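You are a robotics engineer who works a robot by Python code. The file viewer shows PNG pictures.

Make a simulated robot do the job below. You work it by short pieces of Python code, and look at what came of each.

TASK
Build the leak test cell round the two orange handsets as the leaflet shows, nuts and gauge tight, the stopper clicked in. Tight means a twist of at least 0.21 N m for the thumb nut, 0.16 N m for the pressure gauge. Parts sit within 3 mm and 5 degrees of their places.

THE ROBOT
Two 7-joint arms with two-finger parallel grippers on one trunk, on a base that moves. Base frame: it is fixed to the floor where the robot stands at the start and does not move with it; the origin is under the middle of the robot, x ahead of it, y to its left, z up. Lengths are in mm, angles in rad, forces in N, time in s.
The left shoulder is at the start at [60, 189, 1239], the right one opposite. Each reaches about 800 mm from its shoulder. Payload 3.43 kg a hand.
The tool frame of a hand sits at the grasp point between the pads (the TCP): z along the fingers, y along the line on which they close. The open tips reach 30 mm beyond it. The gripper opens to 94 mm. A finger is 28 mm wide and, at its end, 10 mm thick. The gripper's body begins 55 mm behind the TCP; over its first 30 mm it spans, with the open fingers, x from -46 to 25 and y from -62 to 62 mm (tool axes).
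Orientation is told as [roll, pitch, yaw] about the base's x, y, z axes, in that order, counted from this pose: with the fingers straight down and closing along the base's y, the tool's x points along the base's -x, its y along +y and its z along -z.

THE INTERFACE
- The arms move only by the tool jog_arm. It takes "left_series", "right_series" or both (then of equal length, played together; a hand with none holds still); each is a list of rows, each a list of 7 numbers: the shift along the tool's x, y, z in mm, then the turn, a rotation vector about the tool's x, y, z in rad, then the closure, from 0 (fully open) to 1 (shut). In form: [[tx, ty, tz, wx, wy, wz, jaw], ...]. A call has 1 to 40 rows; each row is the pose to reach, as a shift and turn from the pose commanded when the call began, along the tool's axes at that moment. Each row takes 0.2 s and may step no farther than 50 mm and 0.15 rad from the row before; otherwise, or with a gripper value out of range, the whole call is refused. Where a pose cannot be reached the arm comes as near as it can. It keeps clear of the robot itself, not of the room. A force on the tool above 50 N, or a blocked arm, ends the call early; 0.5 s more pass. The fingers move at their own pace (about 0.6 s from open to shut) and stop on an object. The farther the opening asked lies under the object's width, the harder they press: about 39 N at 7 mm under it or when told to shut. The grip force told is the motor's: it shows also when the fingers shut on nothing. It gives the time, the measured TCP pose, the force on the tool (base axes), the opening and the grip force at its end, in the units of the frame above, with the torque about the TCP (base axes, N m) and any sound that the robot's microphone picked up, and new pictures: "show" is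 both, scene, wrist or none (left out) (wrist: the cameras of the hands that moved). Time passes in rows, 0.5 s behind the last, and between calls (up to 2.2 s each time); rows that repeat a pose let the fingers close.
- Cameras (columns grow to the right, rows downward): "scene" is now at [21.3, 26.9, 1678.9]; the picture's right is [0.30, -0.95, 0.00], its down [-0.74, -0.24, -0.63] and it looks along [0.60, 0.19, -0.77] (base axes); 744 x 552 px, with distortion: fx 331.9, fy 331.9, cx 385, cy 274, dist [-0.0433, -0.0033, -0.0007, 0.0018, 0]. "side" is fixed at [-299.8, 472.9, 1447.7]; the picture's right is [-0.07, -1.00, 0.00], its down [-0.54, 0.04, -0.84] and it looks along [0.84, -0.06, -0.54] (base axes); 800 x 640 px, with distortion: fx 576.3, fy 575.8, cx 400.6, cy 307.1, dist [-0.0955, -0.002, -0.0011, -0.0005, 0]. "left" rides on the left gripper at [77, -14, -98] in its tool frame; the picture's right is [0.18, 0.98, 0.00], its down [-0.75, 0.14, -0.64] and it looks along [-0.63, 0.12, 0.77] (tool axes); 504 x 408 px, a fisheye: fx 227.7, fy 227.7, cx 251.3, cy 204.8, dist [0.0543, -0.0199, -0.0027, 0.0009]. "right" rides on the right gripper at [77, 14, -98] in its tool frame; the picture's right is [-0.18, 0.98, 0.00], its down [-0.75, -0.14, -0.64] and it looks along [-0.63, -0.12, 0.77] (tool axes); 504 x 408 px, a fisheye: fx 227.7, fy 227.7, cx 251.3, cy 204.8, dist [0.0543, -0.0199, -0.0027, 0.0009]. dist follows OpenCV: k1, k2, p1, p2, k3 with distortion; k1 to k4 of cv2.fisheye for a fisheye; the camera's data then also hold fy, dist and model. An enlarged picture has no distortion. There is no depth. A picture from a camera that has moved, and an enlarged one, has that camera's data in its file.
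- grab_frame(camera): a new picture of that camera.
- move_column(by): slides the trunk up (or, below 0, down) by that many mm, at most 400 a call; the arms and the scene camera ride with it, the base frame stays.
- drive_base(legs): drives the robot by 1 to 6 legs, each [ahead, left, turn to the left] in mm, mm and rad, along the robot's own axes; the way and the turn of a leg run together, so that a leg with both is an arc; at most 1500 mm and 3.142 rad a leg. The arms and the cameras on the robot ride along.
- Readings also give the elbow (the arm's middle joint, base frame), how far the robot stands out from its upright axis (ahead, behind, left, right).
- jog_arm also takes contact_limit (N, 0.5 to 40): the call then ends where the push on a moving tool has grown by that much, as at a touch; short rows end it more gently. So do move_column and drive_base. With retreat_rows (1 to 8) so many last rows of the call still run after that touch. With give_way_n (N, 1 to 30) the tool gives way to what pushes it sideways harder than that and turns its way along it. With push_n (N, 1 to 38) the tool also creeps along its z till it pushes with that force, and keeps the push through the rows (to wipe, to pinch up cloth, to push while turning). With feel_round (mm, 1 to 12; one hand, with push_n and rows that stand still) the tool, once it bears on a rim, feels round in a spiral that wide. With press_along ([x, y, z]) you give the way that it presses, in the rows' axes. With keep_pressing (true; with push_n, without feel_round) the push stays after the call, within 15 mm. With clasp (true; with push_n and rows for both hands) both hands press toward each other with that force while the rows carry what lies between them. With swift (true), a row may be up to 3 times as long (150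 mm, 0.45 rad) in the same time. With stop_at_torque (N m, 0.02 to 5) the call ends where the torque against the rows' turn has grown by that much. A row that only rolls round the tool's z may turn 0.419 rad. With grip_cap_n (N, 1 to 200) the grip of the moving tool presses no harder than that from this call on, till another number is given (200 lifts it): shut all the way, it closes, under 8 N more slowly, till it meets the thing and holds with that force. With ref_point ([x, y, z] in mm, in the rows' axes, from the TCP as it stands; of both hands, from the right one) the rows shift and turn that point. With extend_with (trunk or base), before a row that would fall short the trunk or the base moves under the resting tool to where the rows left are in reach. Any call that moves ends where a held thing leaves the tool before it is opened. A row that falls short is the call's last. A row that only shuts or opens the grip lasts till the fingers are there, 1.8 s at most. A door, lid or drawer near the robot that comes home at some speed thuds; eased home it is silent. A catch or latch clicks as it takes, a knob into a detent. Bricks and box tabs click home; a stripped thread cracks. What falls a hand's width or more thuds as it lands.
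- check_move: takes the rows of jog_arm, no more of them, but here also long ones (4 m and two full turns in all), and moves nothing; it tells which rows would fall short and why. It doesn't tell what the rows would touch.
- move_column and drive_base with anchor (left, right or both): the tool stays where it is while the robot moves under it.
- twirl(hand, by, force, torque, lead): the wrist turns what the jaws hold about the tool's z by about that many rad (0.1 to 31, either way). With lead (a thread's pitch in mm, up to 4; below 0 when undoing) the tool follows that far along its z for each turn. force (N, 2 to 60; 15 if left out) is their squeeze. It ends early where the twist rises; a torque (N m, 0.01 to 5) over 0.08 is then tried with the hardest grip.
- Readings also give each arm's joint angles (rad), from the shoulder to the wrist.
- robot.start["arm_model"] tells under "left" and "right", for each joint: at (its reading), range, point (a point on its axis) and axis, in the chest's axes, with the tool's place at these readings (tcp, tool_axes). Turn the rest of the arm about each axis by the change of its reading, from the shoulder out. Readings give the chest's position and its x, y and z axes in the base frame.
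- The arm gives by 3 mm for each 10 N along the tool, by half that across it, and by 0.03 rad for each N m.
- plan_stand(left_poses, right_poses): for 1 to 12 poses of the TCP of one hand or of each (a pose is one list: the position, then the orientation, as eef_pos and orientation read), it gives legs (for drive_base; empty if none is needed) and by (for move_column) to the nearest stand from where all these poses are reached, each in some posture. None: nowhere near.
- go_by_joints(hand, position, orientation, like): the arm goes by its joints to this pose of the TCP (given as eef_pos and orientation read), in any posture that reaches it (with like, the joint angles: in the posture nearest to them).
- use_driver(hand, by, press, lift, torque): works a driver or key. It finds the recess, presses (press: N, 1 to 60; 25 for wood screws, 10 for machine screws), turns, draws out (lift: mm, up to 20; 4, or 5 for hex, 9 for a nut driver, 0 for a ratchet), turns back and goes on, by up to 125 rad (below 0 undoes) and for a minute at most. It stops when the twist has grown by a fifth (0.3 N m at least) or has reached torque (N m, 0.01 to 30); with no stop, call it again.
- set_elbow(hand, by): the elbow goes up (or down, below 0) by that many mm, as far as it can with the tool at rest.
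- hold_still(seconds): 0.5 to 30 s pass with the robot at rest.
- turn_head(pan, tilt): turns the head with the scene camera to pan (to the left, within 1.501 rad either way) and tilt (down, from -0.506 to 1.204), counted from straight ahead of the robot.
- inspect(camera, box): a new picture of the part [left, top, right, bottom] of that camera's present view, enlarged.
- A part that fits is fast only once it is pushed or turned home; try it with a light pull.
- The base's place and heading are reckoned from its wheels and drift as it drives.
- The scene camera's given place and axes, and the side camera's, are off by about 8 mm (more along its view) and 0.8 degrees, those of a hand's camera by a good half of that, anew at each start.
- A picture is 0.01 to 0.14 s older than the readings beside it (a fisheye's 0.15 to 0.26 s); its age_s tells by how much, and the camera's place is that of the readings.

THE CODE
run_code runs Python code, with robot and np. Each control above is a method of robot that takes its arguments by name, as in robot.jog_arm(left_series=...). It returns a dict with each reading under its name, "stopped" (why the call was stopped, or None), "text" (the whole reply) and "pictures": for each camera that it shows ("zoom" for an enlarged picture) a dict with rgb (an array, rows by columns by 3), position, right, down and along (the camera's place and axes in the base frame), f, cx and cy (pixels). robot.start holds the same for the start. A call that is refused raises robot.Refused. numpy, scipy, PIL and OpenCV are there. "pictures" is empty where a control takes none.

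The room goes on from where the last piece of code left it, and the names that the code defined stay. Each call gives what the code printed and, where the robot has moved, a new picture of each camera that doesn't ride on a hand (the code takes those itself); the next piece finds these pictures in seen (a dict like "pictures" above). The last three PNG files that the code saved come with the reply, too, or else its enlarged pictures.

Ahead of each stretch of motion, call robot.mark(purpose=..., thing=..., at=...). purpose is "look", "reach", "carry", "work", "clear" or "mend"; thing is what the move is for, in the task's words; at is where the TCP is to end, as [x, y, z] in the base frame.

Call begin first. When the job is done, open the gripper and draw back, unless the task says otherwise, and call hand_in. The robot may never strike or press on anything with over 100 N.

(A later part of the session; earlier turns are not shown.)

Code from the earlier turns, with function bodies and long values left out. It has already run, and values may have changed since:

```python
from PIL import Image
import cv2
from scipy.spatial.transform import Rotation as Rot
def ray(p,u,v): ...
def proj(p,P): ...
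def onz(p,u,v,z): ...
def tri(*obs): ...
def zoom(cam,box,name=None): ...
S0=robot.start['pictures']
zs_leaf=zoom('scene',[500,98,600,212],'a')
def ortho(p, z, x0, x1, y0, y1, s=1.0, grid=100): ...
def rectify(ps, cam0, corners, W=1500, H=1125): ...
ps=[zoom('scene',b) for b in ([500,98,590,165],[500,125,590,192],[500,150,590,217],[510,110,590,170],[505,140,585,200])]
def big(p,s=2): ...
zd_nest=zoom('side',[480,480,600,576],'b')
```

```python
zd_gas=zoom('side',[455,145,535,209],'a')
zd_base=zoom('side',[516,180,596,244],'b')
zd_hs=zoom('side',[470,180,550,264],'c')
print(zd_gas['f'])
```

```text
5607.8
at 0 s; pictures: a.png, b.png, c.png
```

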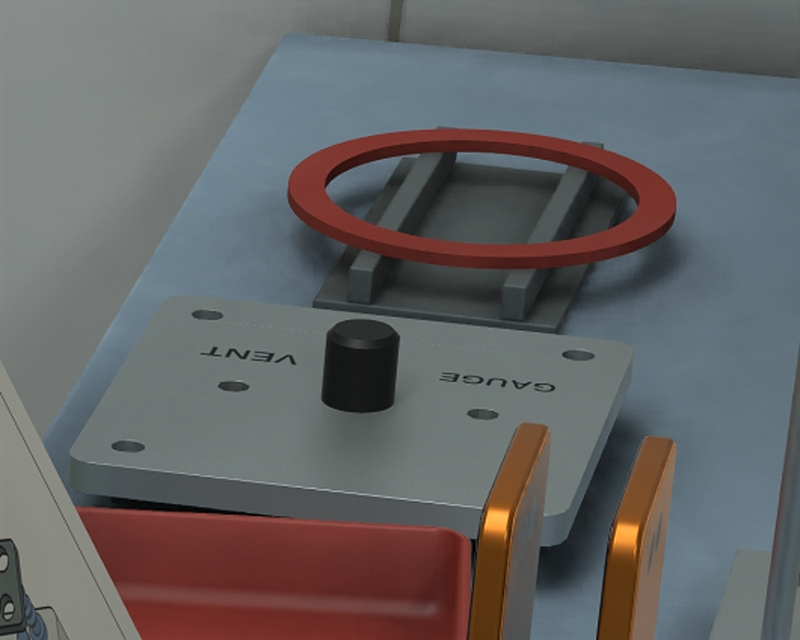

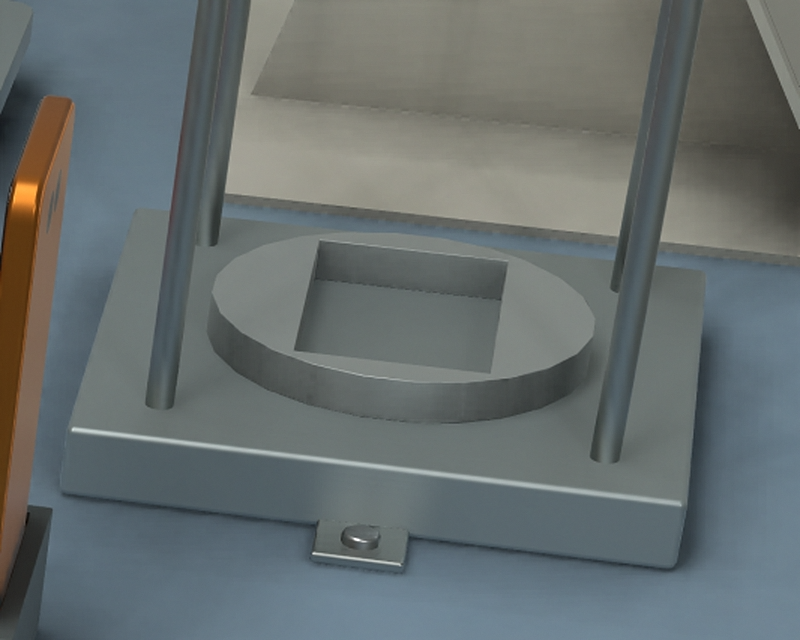

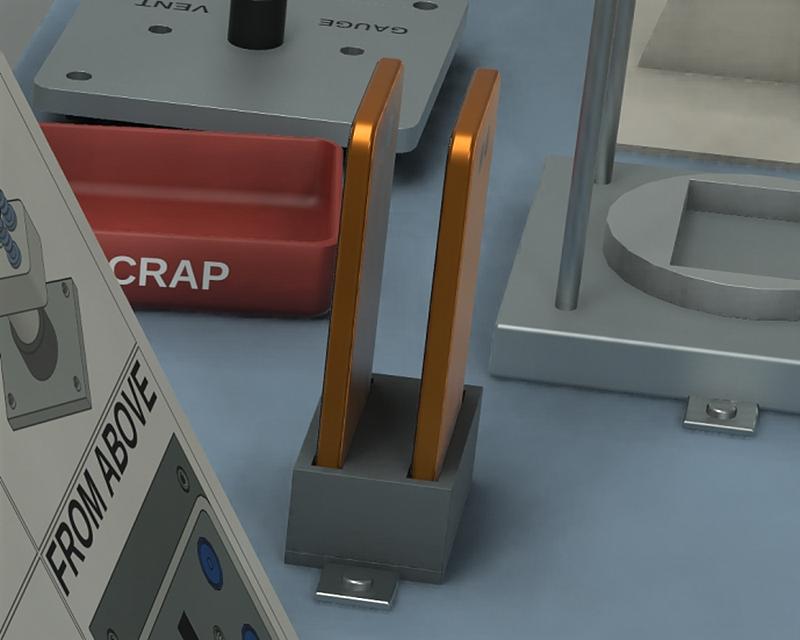

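```python
zs_gas=zoom('scene',[436,142,510,197],'a')
zs_base=zoom('scene',[452,188,522,240],'b')
zs_hs=zoom('scene',[405,193,475,247],'c')
```

```text
at 0 s; pictures: a.png, b.png, c.png
```

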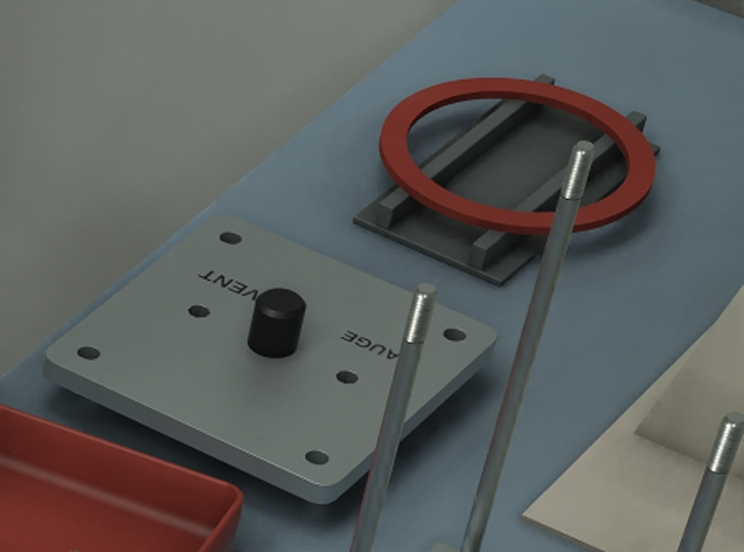

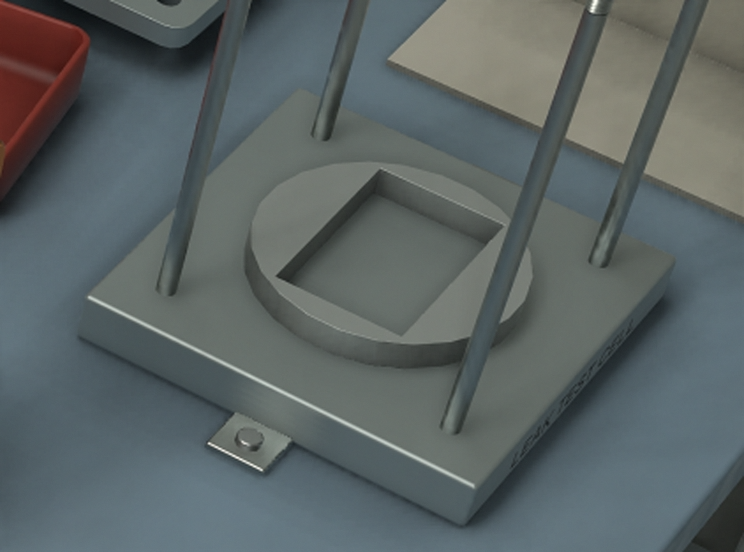

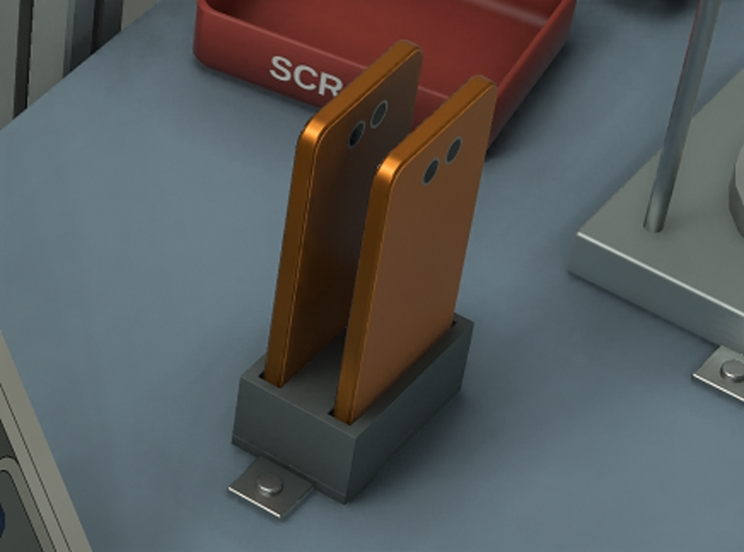

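```python
zl_nest=zoom('left',[60,0,144,68],'a')
zl_tray=zoom('left',[160,0,330,125],'b')
zd_tray=zoom('side',[280,465,470,600],'c')
print(zl_nest['f'],zl_nest['along'],zl_tray['f'],zl_tray['along'])
```

```text
320.2 [ 0.631  0.117 -0.767] 475.2 [ 0.631  0.117 -0.767]
at 0 s; pictures: a.png, b.png, c.png
```

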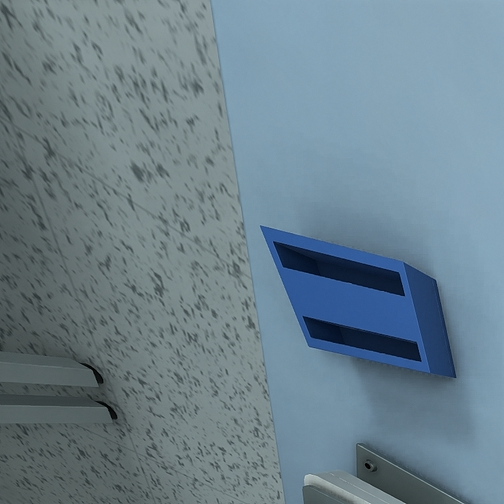

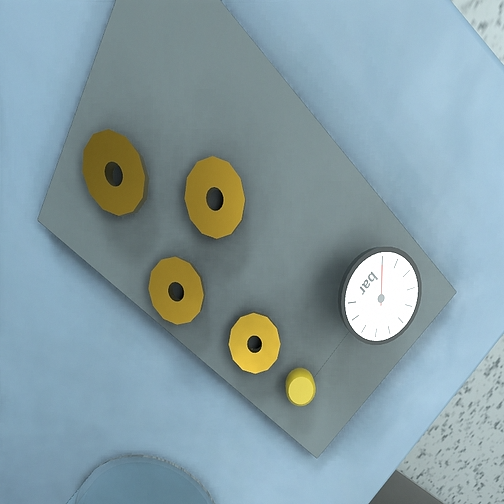

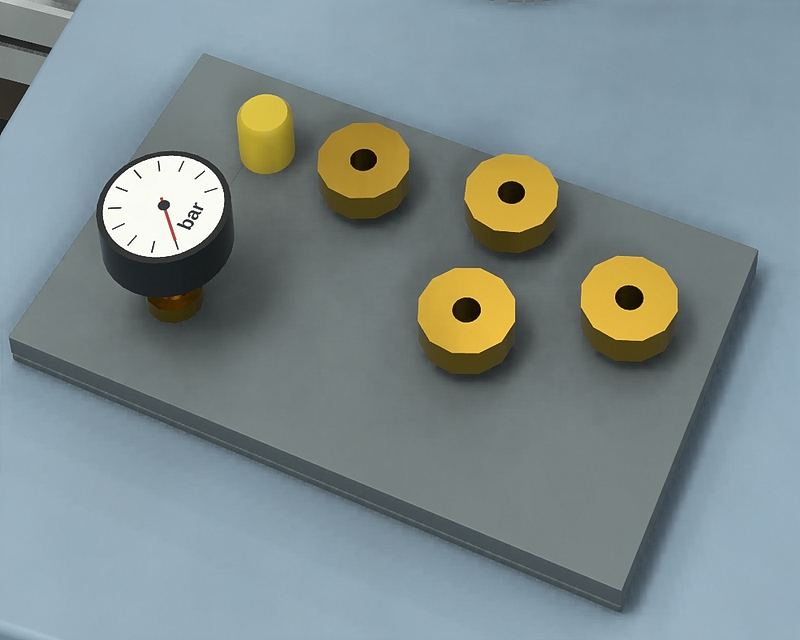

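```python
def T(name,*obs):
    X,e=tri(*obs);print(name,X,e);return X
D=lambda a,b:round(float(np.linalg.norm(np.array(a)-np.array(b))),1)
A,B=zs_base,zd_base
pk=[T('pocket',(A,*a),(B,*b)) for a,b in [((275,277),(294,350)),((381,170),(320,241)),((504,225),(508,262)),((401,335),(491,373))]]
print([D(pk[i],pk[(i+1)%4]) for i in range(4)],np.mean(pk,0))
T('pocket floor',(A,379,193),(B,318,279))
for a,b in [((88,297),(71,430)),((303,88),(135,210)),((676,258),(706,270)),((474,487),(684,504)),((467,526),(677,570)),((78,335),(61,493))]: T('plate',(A,*a),(B,*b))
z=np.mean(pk,0)[2]
print('boss d',D(onz(B,211,293,z),onz(B,595,322,z)))
A,B=zs_hs,zd_hs
for a,b in [((240,377),(293,470)),((355,436),(449,486)),((474,322),(482,387)),((346,504),(441,585)),((231,444),(285,565))]: T('holder',(A,*a),(B,*b))
for a,b in [((313,128),(362,132)),((388,165),(461,144)),((408,42),(391,60)),((483,77),(487,70))]: T('hs',(A,*a),(B,*b))
A,B=zs_gas,zd_gas
for a,b in [((88,353),(128,446)),((230,238),(207,314)),((455,334),(578,355)),((199,311),(233,386)),((347,377),(483,414)),((280,300),(363,329))]: T('lid',(A,*a),(B,*b))
for a,b in [((353,221),(313,303)),((499,284),(556,329)),((378,203),(350,268)),((472,245),(504,286))]: T('rail',(A,*a),(B,*b))
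def circ(P):
    P=np.array(P)[:,:2];M=np.c_[2*P,np.ones(len(P))];s=np.linalg.lstsq(M,(P**2).sum(1),rcond=None)[0];return s[:2],2*np.sqrt(s[2]+s[0]**2+s[1]**2)
for z in (822,826,830):
    print(z,circ([onz(B,*q,z) for q in [(288,188),(676,202),(480,129),(490,257)]]),circ([onz(B,*q,z) for q in [(324,187),(639,199),(480,140),(490,243)]]),circ([onz(A,*q,z) for q in [(380,138),(657,163),(510,78),(530,226)]]))
A,B=zl_nest,zd_nest
nk=[T('nest',(A,*a),(B,*b)) for a,b in [((260,226),(631,342)),((405,262),(244,376)),((428,373),(181,164)),((309,347),(546,134))]]
print([D(nk[i],nk[(i+1)%4]) for i in range(4)],np.mean(nk,0))
for a,b in [((436,280),(226,479)),((456,378),(164,266))]: T('nestbot',(A,*a),(B,*b))
A,B=zl_tray,zd_tray
for n,a,b in [('nut1',(114,174),(629,297)),('nut2',(215,199),(466,310)),('nut3',(176,292),(511,192)),('nut4',(254,344),(363,160)),('gauge',(381,298),(164,205)),('stop',(300,389),(264,113)),('tray',(38,220),(758,250)),('tray',(318,458),(204,54)),('tray',(456,293),(9,339))]: T(n,(A,*a),(B,*b))
```

```text
pocket [1071.644  -14.206  838.672] [0.1, 0.1]
pocket [1146.922  -44.017  838.08 ] [0.1, 0.1]
pocket [1127.33  -91.55  838.63] [0.1, 0.1]
pocket [1052.499  -62.092  839.082] [0.5, 0.5]
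[81.0, 51.4, 80.4, 51.6] [1099.599  -52.966  838.616]
pocket floor [1149.567  -45.984  825.483] [0.1, 0.1]
plate [1056.715   49.531  824.262] [0.4, 0.4]
plate [1209.779   -9.857  822.75 ] [0.5, 0.5]
plate [1142.513 -155.999  827.642] [0.2, 0.2]
plate [995.114 -97.027 826.129] [0.5, 0.5]
plate [997.116 -99.516 806.013] [0.4, 0.4]
plate [1056.697   50.051  805.698] [0.3, 0.3]
boss d 103.0
holder [923.635 152.146 838.26 ] [0.8, 0.8]
holder [905.073 106.218 839.802] [0.5, 0.5]
holder [977.989  76.992 839.052] [0.5, 0.5]
holder [905.93  105.023 804.551] [0.9, 0.9]
holder [923.282 151.958 804.685] [1.0, 1.0]
hs [930.405 139.601 949.368] [1.2, 1.2]
hs [919.394 111.604 949.114] [1.2, 1.2]
hs [983.197 118.149 951.639] [0.9, 0.9]
hs [972.273  90.028 951.635] [0.8, 0.8]
lid [1282.598  157.492  832.047] [0.0, 0.0]
lid [1391.011  113.115  832.727] [0.3, 0.3]
lid [1346.428    4.81   832.612] [0.3, 0.3]
lid [1330.076  116.475  831.866] [0.1, 0.1]
lid [1299.133   45.721  832.553] [0.1, 0.1]
lid [1313.064   81.636  855.244] [0.1, 0.1]
rail [1461.658   62.563  809.422] [0.9, 0.9]
rail [1426.29    -9.904  811.53 ] [0.7, 0.7]
rail [1457.024   52.678  823.082] [0.4, 0.4]
rail [1435.503    6.298  823.164] [0.6, 0.6]
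822 (array([1533.841,   -8.298]), np.float64(132.1523670878368)) (array([1534.677,   -8.446]), np.float64(106.83971082913718)) (array([1524.683,   -5.029]), np.float64(130.63816533431003))
826 (array([1522.119,   -5.222]), np.float64(131.30753814686983)) (array([1522.949,   -5.369]), np.float64(106.1567016500997)) (array([1517.666,   -4.88 ]), np.float64(130.02834778116284))
830 (array([1510.397,   -2.146]), np.float64(130.46270920591755)) (array([1511.222,   -2.292]), np.float64(105.47369247105672)) (array([1510.648,   -4.731]), np.float64(129.418530227927))
nest [122.902 219.696 829.525] [1.0, 1.0]
nest [121.445 298.749 828.94 ] [1.3, 1.3]
nest [171.733 298.691 830.117] [0.1, 0.1]
nest [173.276 220.521 829.476] [0.9, 0.9]
[79.1, 50.3, 78.2, 50.4] [147.339 259.414 829.515]
nestbot [121.542 298.374 795.534] [0.9, 0.9]
nestbot [171.873 299.283 795.997] [0.6, 0.6]
nut1 [149.826 402.896 822.432] [0.7, 0.7]
nut2 [149.595 452.771 821.812] [0.6, 0.6]
nut3 [191.242 435.702 822.335] [0.5, 0.5]
nut4 [207.613 482.398 822.031] [0.2, 0.2]
gauge [171.916 542.837 851.229] [0.6, 0.6]
stop [224.979 514.088 826.871] [0.0, 0.0]
tray [174.919 358.087 806.932] [0.8, 0.8]
tray [269.425 537.32  806.737] [0.7, 0.7]
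tray [163.004 594.058 804.123] [0.9, 0.9]
at 0 s; pictures: none, as the robot has not moved
```

```python
from scipy.spatial.transform import Slerp
from scipy.optimize import least_squares
R0=np.diag([-1.,1,-1])
ST=dict(robot.start); JAW={'left':0.,'right':0.}
def upd(r):
    for k,v in r.items():
        if k not in('pictures',): ST[k]=v
    return r
def Rof(o): return Rot.from_euler('xyz',o).as_matrix()@R0
def oof(R): return Rot.from_matrix(R@R0).as_euler('xyz')
def pose(h): return np.array(ST[h+'_eef_pos'],float),Rof(ST[h+'_orientation'])
def Rz(a): return Rot.from_euler('z',a).as_matrix()
# bench frame (u along the bench, v across): odom = Rz(a)@uvz + t
BF={'a':np.radians(-21.3),'t':np.zeros(3)}
def W(u,v,z): return Rz(BF['a'])@np.array([u,v,z],float)+BF['t']
def UV(P): return (np.array(P,float)-BF['t'])@Rz(BF['a'])
def RB(deg=0): # tool down; 0 = camera toward the aisle, jaws along u
    return Rz(BF['a']+np.pi/2+np.radians(deg))@R0
def jw(mm): return float(np.clip(1-mm/94,0,1))
def show(r=None,hs=('left','right')):
    if r is not None:
        print('stopped:',r['stopped'],'| t',r.get('clock'),[ (k,r[k]) for k in r if k not in robot.start])
    for h in hs:
        p,R=pose(h);o=oof(Rz(-BF['a']-np.pi/2)@R)
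        print(h,'uvz',UV(p).round(2),'rpy',np.degrees(o).round(2),'F',(np.array(ST[h+'_wrist_force'])@Rz(BF['a'])).round(1),'M',(np.array(ST[h+'_ft_torque'])@Rz(BF['a'])).round(2),'w',ST[h+'_grip_width'],'g',ST[h+'_grasp_force'],'q',ST[h+'_joint angles'],'elb',UV(ST[h+'_elbow']).round(0))
    x,y,a=ST['robot x, y, heading'];print('base',UV([x,y,0]).round(1),round(np.degrees(a-BF['a']),2),'chest z',ST['chest position'][2])
def dense(h,wps,blend=40):
    p0,Ra=pose(h)
    P=[p0]+[np.array(w[0],float) for w in wps];Rs=[Ra];J=[JAW[h]]
    for w in wps:
        Rs.append(Rs[-1] if len(w)<2 or w[1] is None else w[1]);J.append(J[-1] if len(w)<3 or w[2] is None else w[2])
    L=[max(np.linalg.norm(P[i+1]-P[i]),Rot.from_matrix(Rs[i].T@Rs[i+1]).magnitude()*333,abs(J[i+1]-J[i])*20,1e-3) for i in range(len(wps))]
    S=np.r_[0,np.cumsum(L)];sl=Slerp(S,Rot.from_matrix(np.array(Rs)));P=np.array(P)
    def lin(s): return np.array([np.interp(s,S,P[:,k]) for k in range(3)])
    def f(s):
        s=min(max(s,0),S[-1]);p=lin(s)
        for i in range(1,len(wps)):
            b=min(blend[i-1] if hasattr(blend,'__len__') else blend,L[i-1]/2,L[i]/2)
            if b>0 and abs(s-S[i])<b:
                t=(s-S[i]+b)/(2*b);p=(1-t)**2*lin(S[i]-b)+2*t*(1-t)*P[i]+t*t*lin(S[i]+b)
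        return p,sl(s).as_matrix(),float(np.interp(s,S,J))
    return f,S[-1]
def prof(L,step,n=None):
    m=1
    while True:
        w=np.minimum(np.minimum(np.arange(1,m+1),np.arange(m,0,-1))/3,1)
        if (n is None and L/w.sum()<=step) or m==n: return np.cumsum(w)/w.sum()*L
        m+=1
def mkrows(left=None,right=None,step=46,blend=40,hold=0):
    d={h:dense(h,w,blend) for h,w in(('left',left),('right',right)) if w}
    n=max(len(prof(L,step)) for f,L in d.values())
    out={}
    for h,(f,L) in d.items():
        out[h]=[f(s) for s in prof(L,step,n)];out[h]+= [out[h][-1]]*hold
    return out
def rel(base,seq):
    p0,Ra=base
    return [[*map(float,Ra.T@(p-p0)),*map(float,Rot.from_matrix(Ra.T@R).as_rotvec()),j] for p,R,j in seq]
def go(left=None,right=None,step=46,blend=40,hold=0,check=False,quiet=False,**kw):
    o=mkrows(left,right,step,blend,hold);n=len(next(iter(o.values())))
    base={h:pose(h) for h in o}
    if check:
        k=int(np.ceil(n/40));r=robot.check_move(**{h+'_series':rel(base[h],s[::-1][::k][::-1]) for h,s in o.items()});print(n,'rows;',r['text']);return r
    for i in range(0,n,40):
        r=upd(robot.jog_arm(**{h+'_series':rel(base[h],s[i:i+40]) for h,s in o.items()},**kw))
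        for h,s in o.items(): base[h]=s[i:i+40][-1][:2];JAW[h]=s[i:i+40][-1][2]
        if r['stopped']: break
    if not quiet: show(r,tuple(o))
    return r
def leg(u,v,hd=90):
    x,y,a=ST['robot x, y, heading'];t=W(u,v,0);th=BF['a']+np.radians(hd)-a
    d=(Rz(a).T@(t-np.array([x,y,t[2]])))[:2]
    V=np.eye(2) if abs(th)<1e-6 else np.array([[np.sin(th),-(1-np.cos(th))],[1-np.cos(th),np.sin(th)]])/th
    s=np.linalg.solve(V,d);return [float(s[0]),float(s[1]),float(th)]
def mark(p,t,at): robot.mark(purpose=p,thing=t,at=[float(x) for x in at])
for n,P in dict(cell=(1099.6,-53,0),gasket=(1510.5,-3.5,0),lid=(1314,81.3,0),hs=(951,114.5,0),nest=(147.3,259.4,0),tube=(347,422,0),nut1=(150,403,0),nut2=(150,453,0),nut3=(191,436,0),nut4=(208,482,0),gauge=(172,543,0),stop=(225,514,0),l2a=(1247,-78,1064),l2b=(1610,-229,1075),l1a=(474,458,1070),l1b=(869,301,1066),l1c=(416,315,803)).items(): print(n,UV(P))
print(leg(380,-20))
r=go(right=[(np.array([300,-190,1130]),)],check=True);print(r.keys())
```

```text
cell [1043.74   350.051    0.   ]
gasket [1408.591  545.43     0.   ]
lid [1194.71   553.059    0.   ]
hs [844.446 452.131   0.   ]
nest [ 43.011 295.188   0.   ]
tube [170.005 519.222   0.   ]
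nut1 [ -6.637 429.959   0.   ]
nut2 [-24.799 476.544   0.   ]
nut3 [ 19.575 475.598   0.   ]
nut4 [ 18.705 524.631   0.   ]
gauge [-36.995 568.388   0.   ]
stop [ 22.919 560.621   0.   ]
l2a [1190.153  380.302 1064.   ]
l2b [1583.207  371.477 1075.   ]
l1a [ 275.253  598.896 1070.   ]
l1b [ 700.301  596.104 1066.   ]
l1c [273.159 444.595 803.   ]
[211.33632864430226, -345.52525007681766, 1.2010411961201044]
7 rows; every row is in reach
dict_keys(['stopped', 'text', 'every row is in reach', 'pictures'])
at 0 s; pictures: scene, side
```

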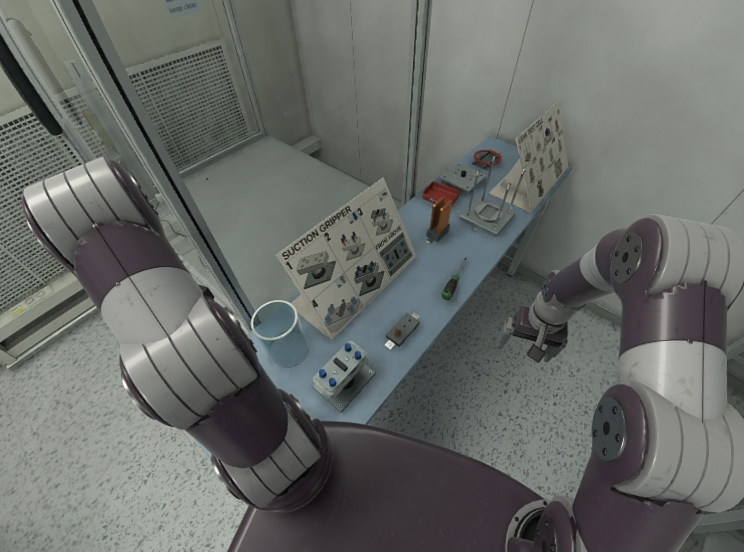

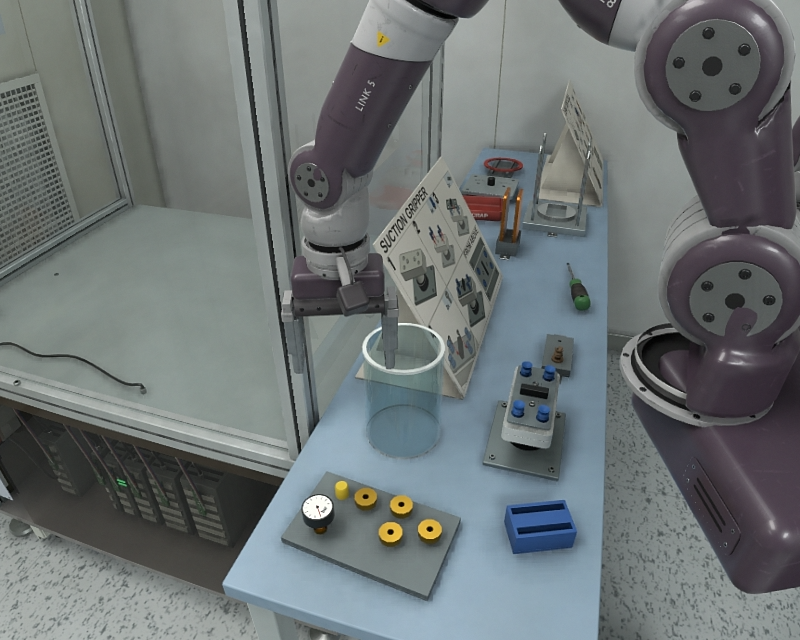

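```python
PICS={}
def tag(p,h):
    p=dict(p);p['cam']=h;p['base']=list(ST['robot x, y, heading']);p['BF']={'a':BF['a'],'t':BF['t'].copy()}
    if h in('left','right'): p['tp'],p['tR']=pose(h);p['w']=ST[h+'_grip_width']
    return p
def snap(key,cam,box=None,name=None,s=2):
    p=zoom(cam,box) if box is not None else robot.grab_frame(camera=cam)['pictures'][cam]
    p=tag(p,cam);PICS[key]=p
    if name: Image.fromarray(big(p,s) if cam in('left','right') else p['rgb']).save(name+'.png')
    return p
a=snap('L0f','left',[120,90,400,290],'a');b=snap('R0f','right',[104,90,384,290],'b')
snap('L0','left');snap('R0','right')
c=snap('sdL0','side',[270,260,420,380],'c')
zl_tray=tag(zl_tray,'left');zl_nest=tag(zl_nest,'left')
for p in(a,b):
    print(p['rgb'].shape,p['f'],p['cx'],p['cy'],p['tR'].T@(p['position']-p['tp']),p['tR'].T@p['right'],p['tR'].T@p['down'],p['tR'].T@p['along'])
```

```text
(504, 504, 3) 331.6 231.5 282.4 [ 77.312 -14.22  -97.609] [ 0.182  0.983 -0.   ] [-0.753  0.14  -0.642] [-0.632  0.117  0.766]
(504, 504, 3) 331.8 268.9 282.4 [ 77.112  14.925 -98.361] [-0.182  0.983 -0.   ] [-0.753 -0.14  -0.643] [-0.632 -0.117  0.766]
at 0 s; pictures: a.png, b.png, c.png
```

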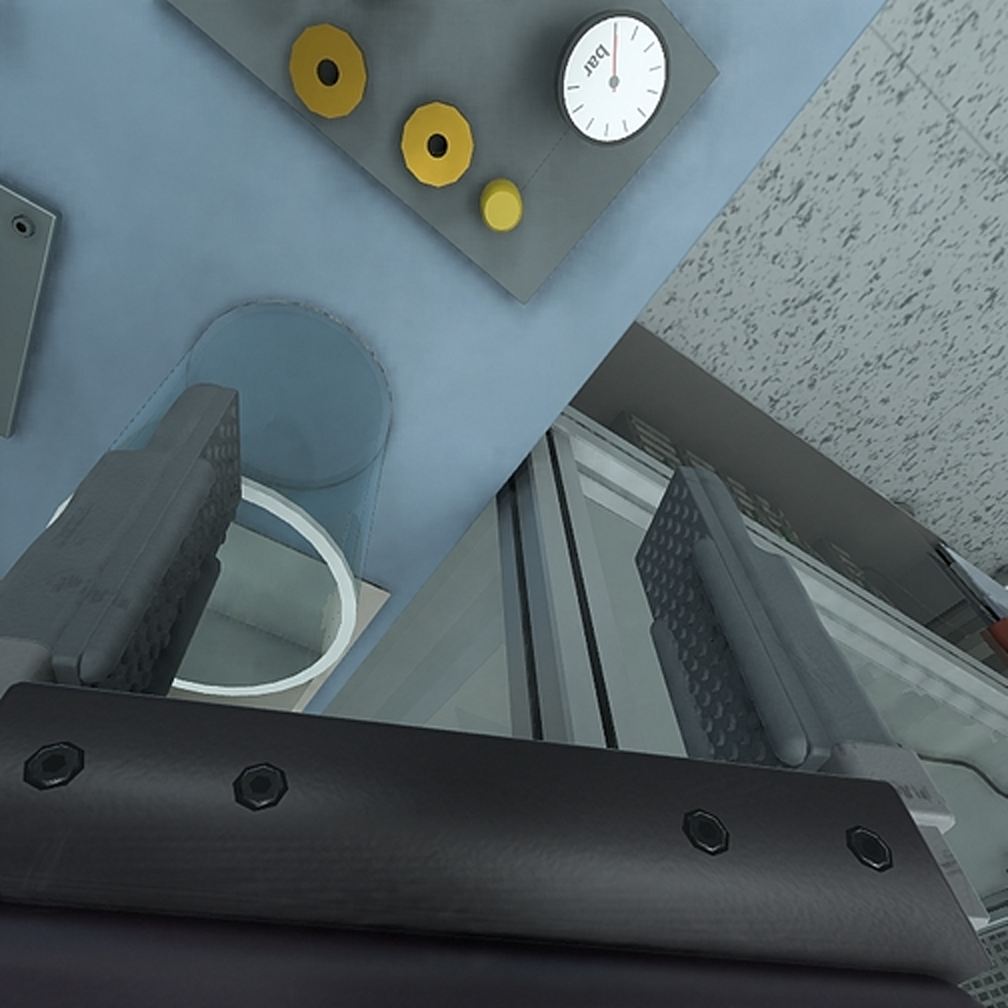

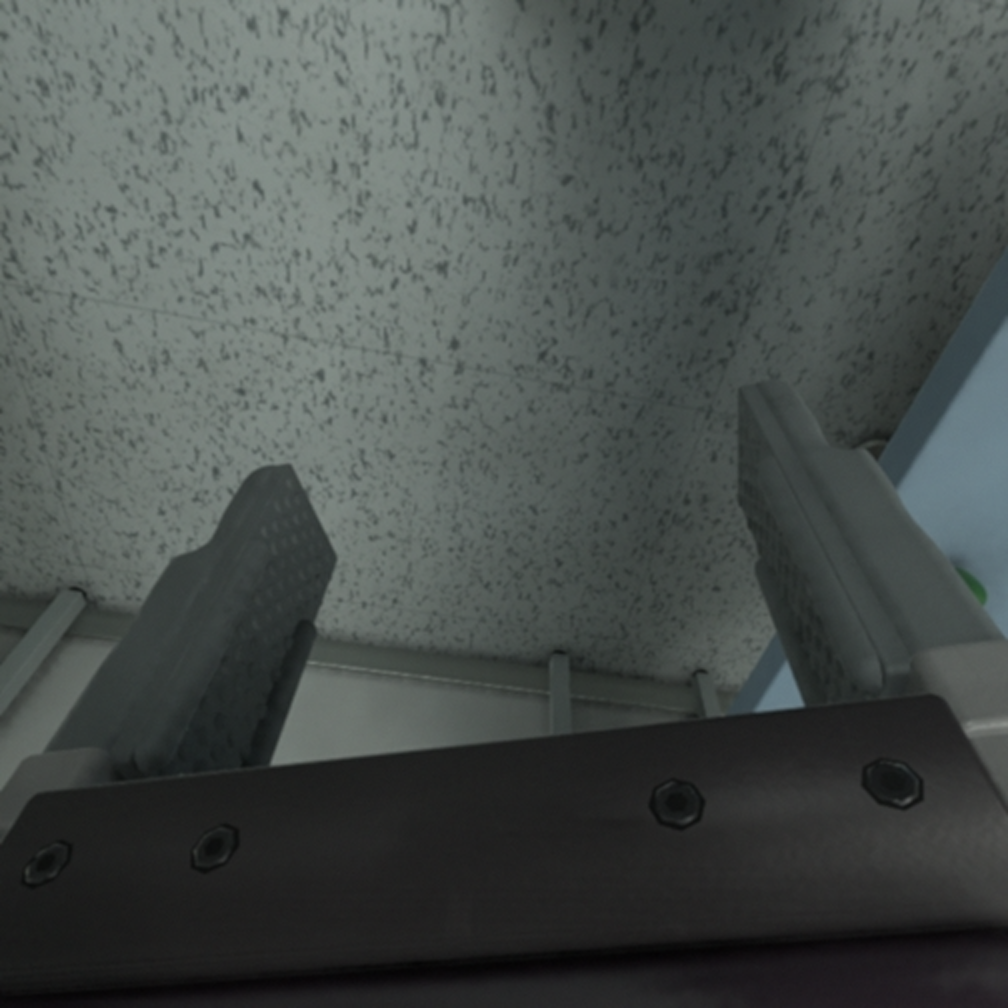

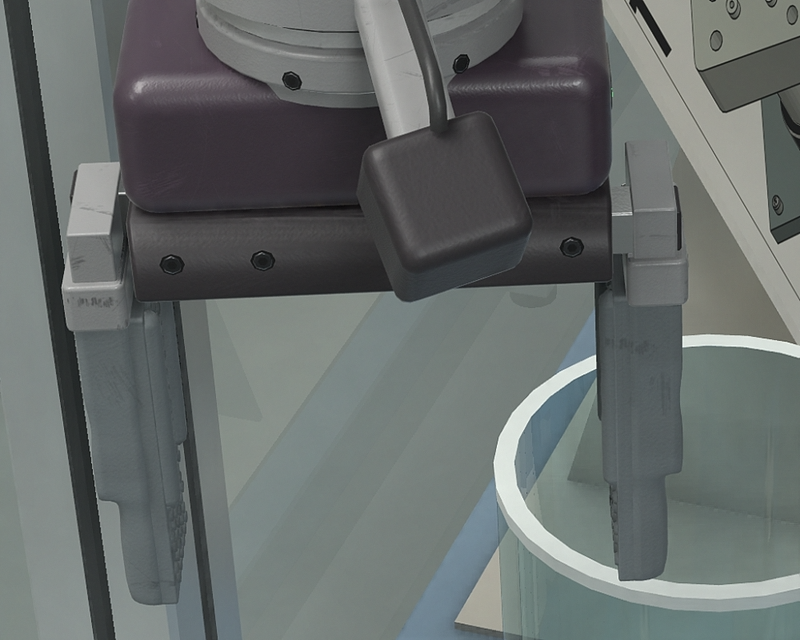

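```python
h2=lambda U,V:((U+.5)/2-.5,(V+.5)/2-.5)
def intool(p):
    q=dict(p);R=p['tR']
    q['position']=R.T@(p['position']-p['tp'])
    for k in('right','down','along'): q[k]=R.T@p[k]
    return q
TIP={'left':[(238,389),(241,496),(680,465),(635,560)],'right':[(291,464),(337,557),(739,388),(738,497)]}
SCR={'left':[(54,765),(260,787),(707,832),(870,848)],'right':[(47,862),(215,847),(677,804),(893,783)]}
for h,k in(('left','L0f'),('right','R0f')):
    q=intool(PICS[k])
    print(h,[onz(q,*h2(*x),30)[:2].round(2) for x in TIP[h]])
    print([onz(q,*h2(*x),-66)[:2].round(2) for x in SCR[h]])
mark('reach','blue nest',[147.3,259.4,845])
r=upd(robot.drive_base(legs=[leg(370,-30)]));show(r)
```

```text
left [array([ 10.14, -48.83]), array([-16.7 , -49.01]), array([ 9.59, 47.43]), array([-18.39,  47.05])]
[array([ 23.74, -38.93]), array([ 23.48, -22.12]), array([23.31, 19.03]), array([23.31, 35.82])]
right [array([ 10.37, -53.68]), array([-16.99, -53.62]), array([10.55, 44.75]), array([-16.94,  44.76])]
[array([ 20.75, -46.4 ]), array([ 20.49, -28.07]), array([20.14, 17.24]), array([20.14, 36.08])]
stopped: None | t 3.8 [('cut short', 'leg 1')]
left uvz [-133.95  220.51 1053.  ] rpy [-0.06  0.11 -1.26] F [ 0.9  0.  -0.6] M [0.01 0.01 0.02] w 94.0 g 0.1 q [1.051, 0.34, 0.461, 1.812, 0.0, 0.531, -1.051] elb [  14.  132. 1476.]
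right uvz [542.   411.06 998.5 ] rpy [-0.06 -0.06 -1.32] F [-0.   0.1  0.1] M [ 0.01 -0.02 -0.01] w 94.0 g 0.2 q [-0.045, 0.607, 0.34, 1.759, -0.002, 0.436, 0.049] elb [ 546.  266. 1434.]
base [361.7 -36.1   0. ] 88.62 chest z 1239.0
at 4 s; pictures: scene, side
```

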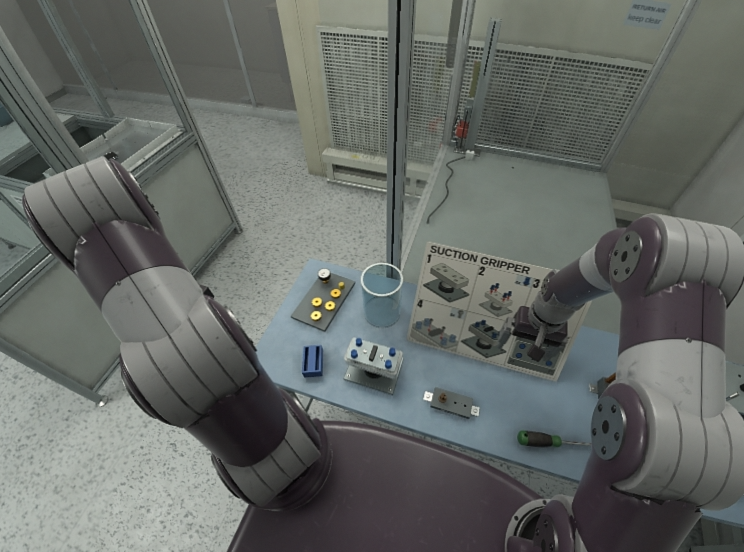

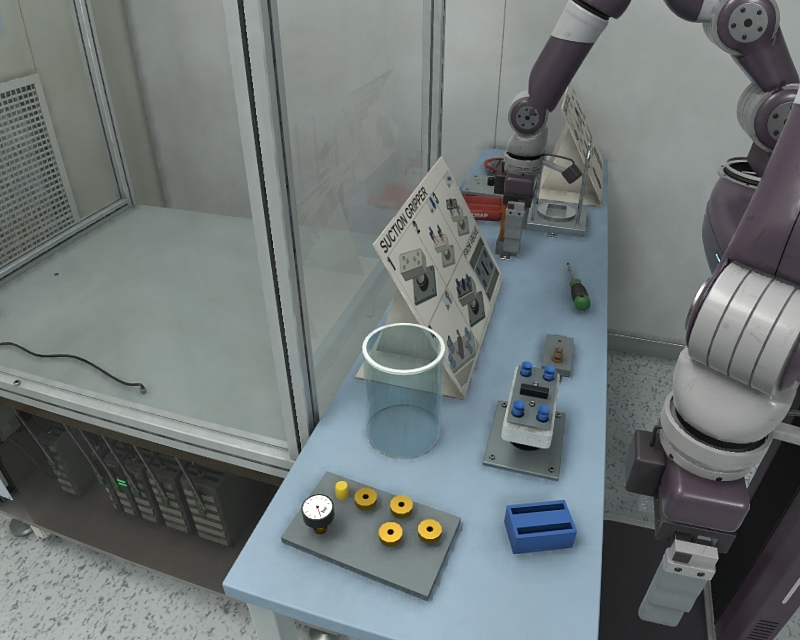

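```python
print(r['text'])
p=snap('sc1a','scene',[270,255,430,385],'a')
snap('L1','left',None,'b');snap('R1','right',None,'c')
print(proj(p,nk))
```

```text
clock: 3.8
left_eef_pos: [-44.7, 254.1, 1053.0]
left_orientation: [-0.001, 0.002, 1.177]
left_wrist_force: [0.9, -0.3, -0.6]
left_ft_torque: [0.01, 0.01, 0.02]
left_grip_width: 94.0
left_grasp_force: 0.1
left_joint angles: [1.051, 0.34, 0.461, 1.812, 0.0, 0.531, -1.051]
left_elbow: [60.8, 118.0, 1475.8]
right_eef_pos: [654.3, 186.1, 998.5]
right_orientation: [-0.001, -0.001, 1.176]
right_wrist_force: [0.0, 0.1, 0.1]
right_ft_torque: [0.0, -0.02, -0.01]
right_grip_width: 94.0
right_grasp_force: 0.2
right_joint angles: [-0.045, 0.607, 0.34, 1.759, -0.002, 0.436, 0.049]
right_elbow: [605.1, 49.2, 1434.3]
trunk travel left (down, up): [-811.0, 179.0]
robot x, y, heading: [323.9, -165.0, 1.175]
stands out: [492.0, 264.0, 562.0, 257.0]
chest position: [325.0, -158.2, 1239.0]
chest axes: [[0.3844, 0.9232, -0.0014], [-0.9232, 0.3844, -0.0006], [-0.0001, 0.0015, 1.0]]
head pan, tilt: [0.309, 0.883]
cut short: leg 1
[[175.117 531.696]
 [181.736 415.222]
 [258.257 408.532]
 [256.556 523.753]]
at 4 s; pictures: a.png, b.png, c.png
```

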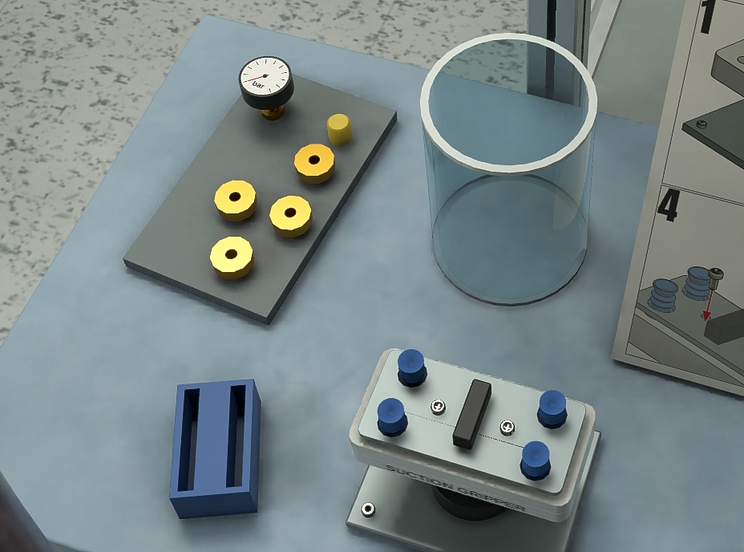

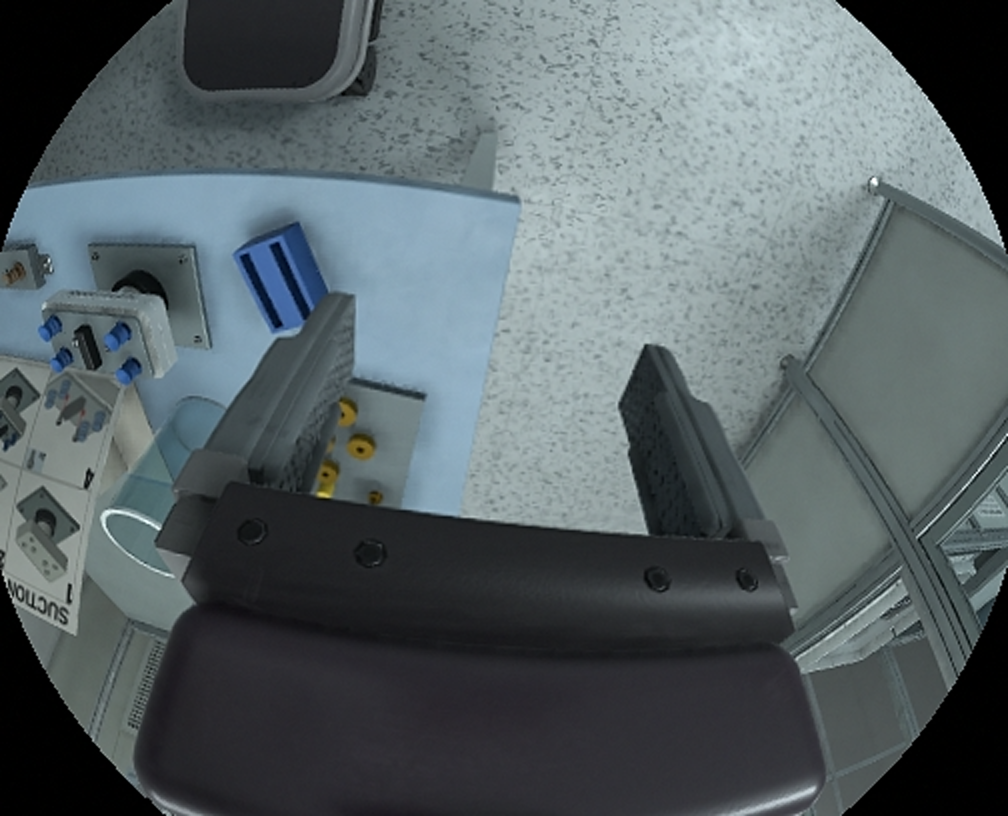

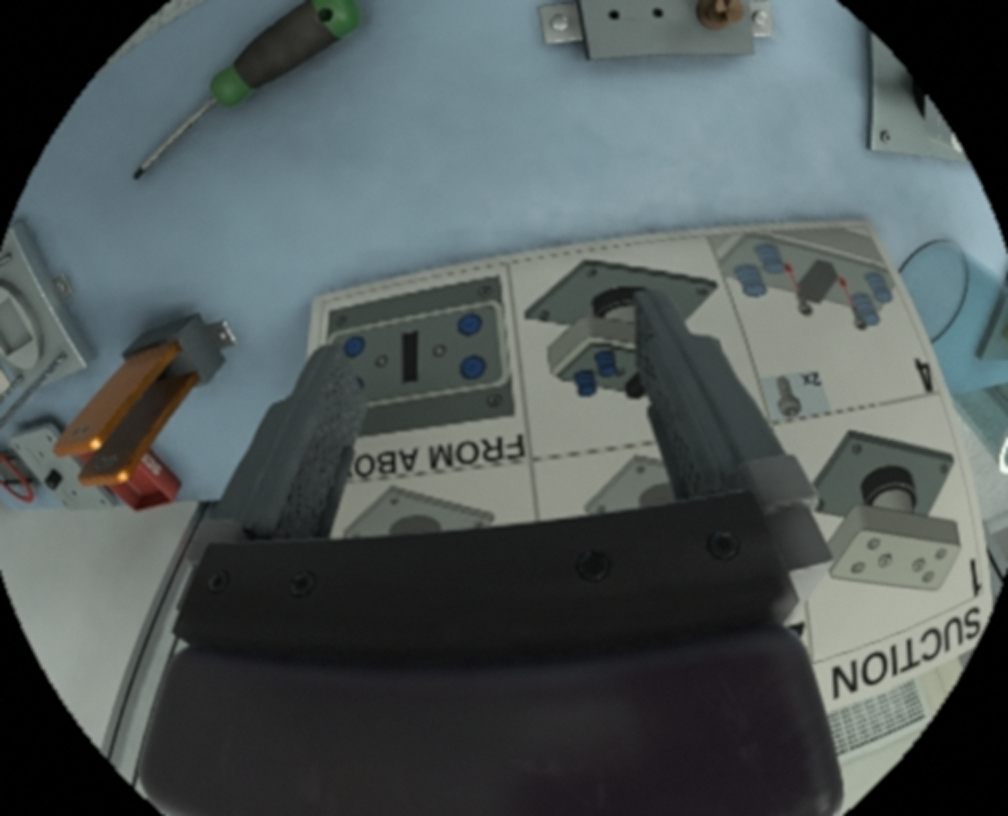

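```python
snap('L1a','left',[30,80,200,230],'a')
snap('sc1','scene')
mark('reach','blue nest',[147.3,259.4,845])
r=go(left=[(np.array([146,261,900.]),R0)],right=[(W(550,290,1130),)])
snap('L2','left',None,'b');snap('L2a','left',[150,70,370,260],'c')
```

```text
stopped: None | t 7.4 [("left joints allow a turn about the tool's z of", [4.189, -6.283]), ("right joints allow a turn about the tool's z of", [2.967, -2.967])]
left uvz [ 43.39 295.87 901.4 ] rpy [ -0.06   0.06 -68.7 ] F [-0.2  0.3  0.7] M [-0.03 -0.01 -0.03] w 94.0 g 0.0 q [0.485, 0.529, 0.82, 1.74, -0.024, 0.052, -1.637] elb [  67.  252. 1377.]
right uvz [ 550.8   291.06 1129.2 ] rpy [-0.06 -0.06 -1.32] F [ 0.   0.  -0.5] M [ 0.03  0.03 -0.05] w 94.0 g 0.1 q [-0.023, 0.028, 0.258, 2.253, -0.002, 0.602, 0.024] elb [ 553.  109. 1538.]
base [361.7 -36.1   0. ] 88.62 chest z 1238.5
at 7 s; pictures: scene, side, a.png, b.png, c.png
```

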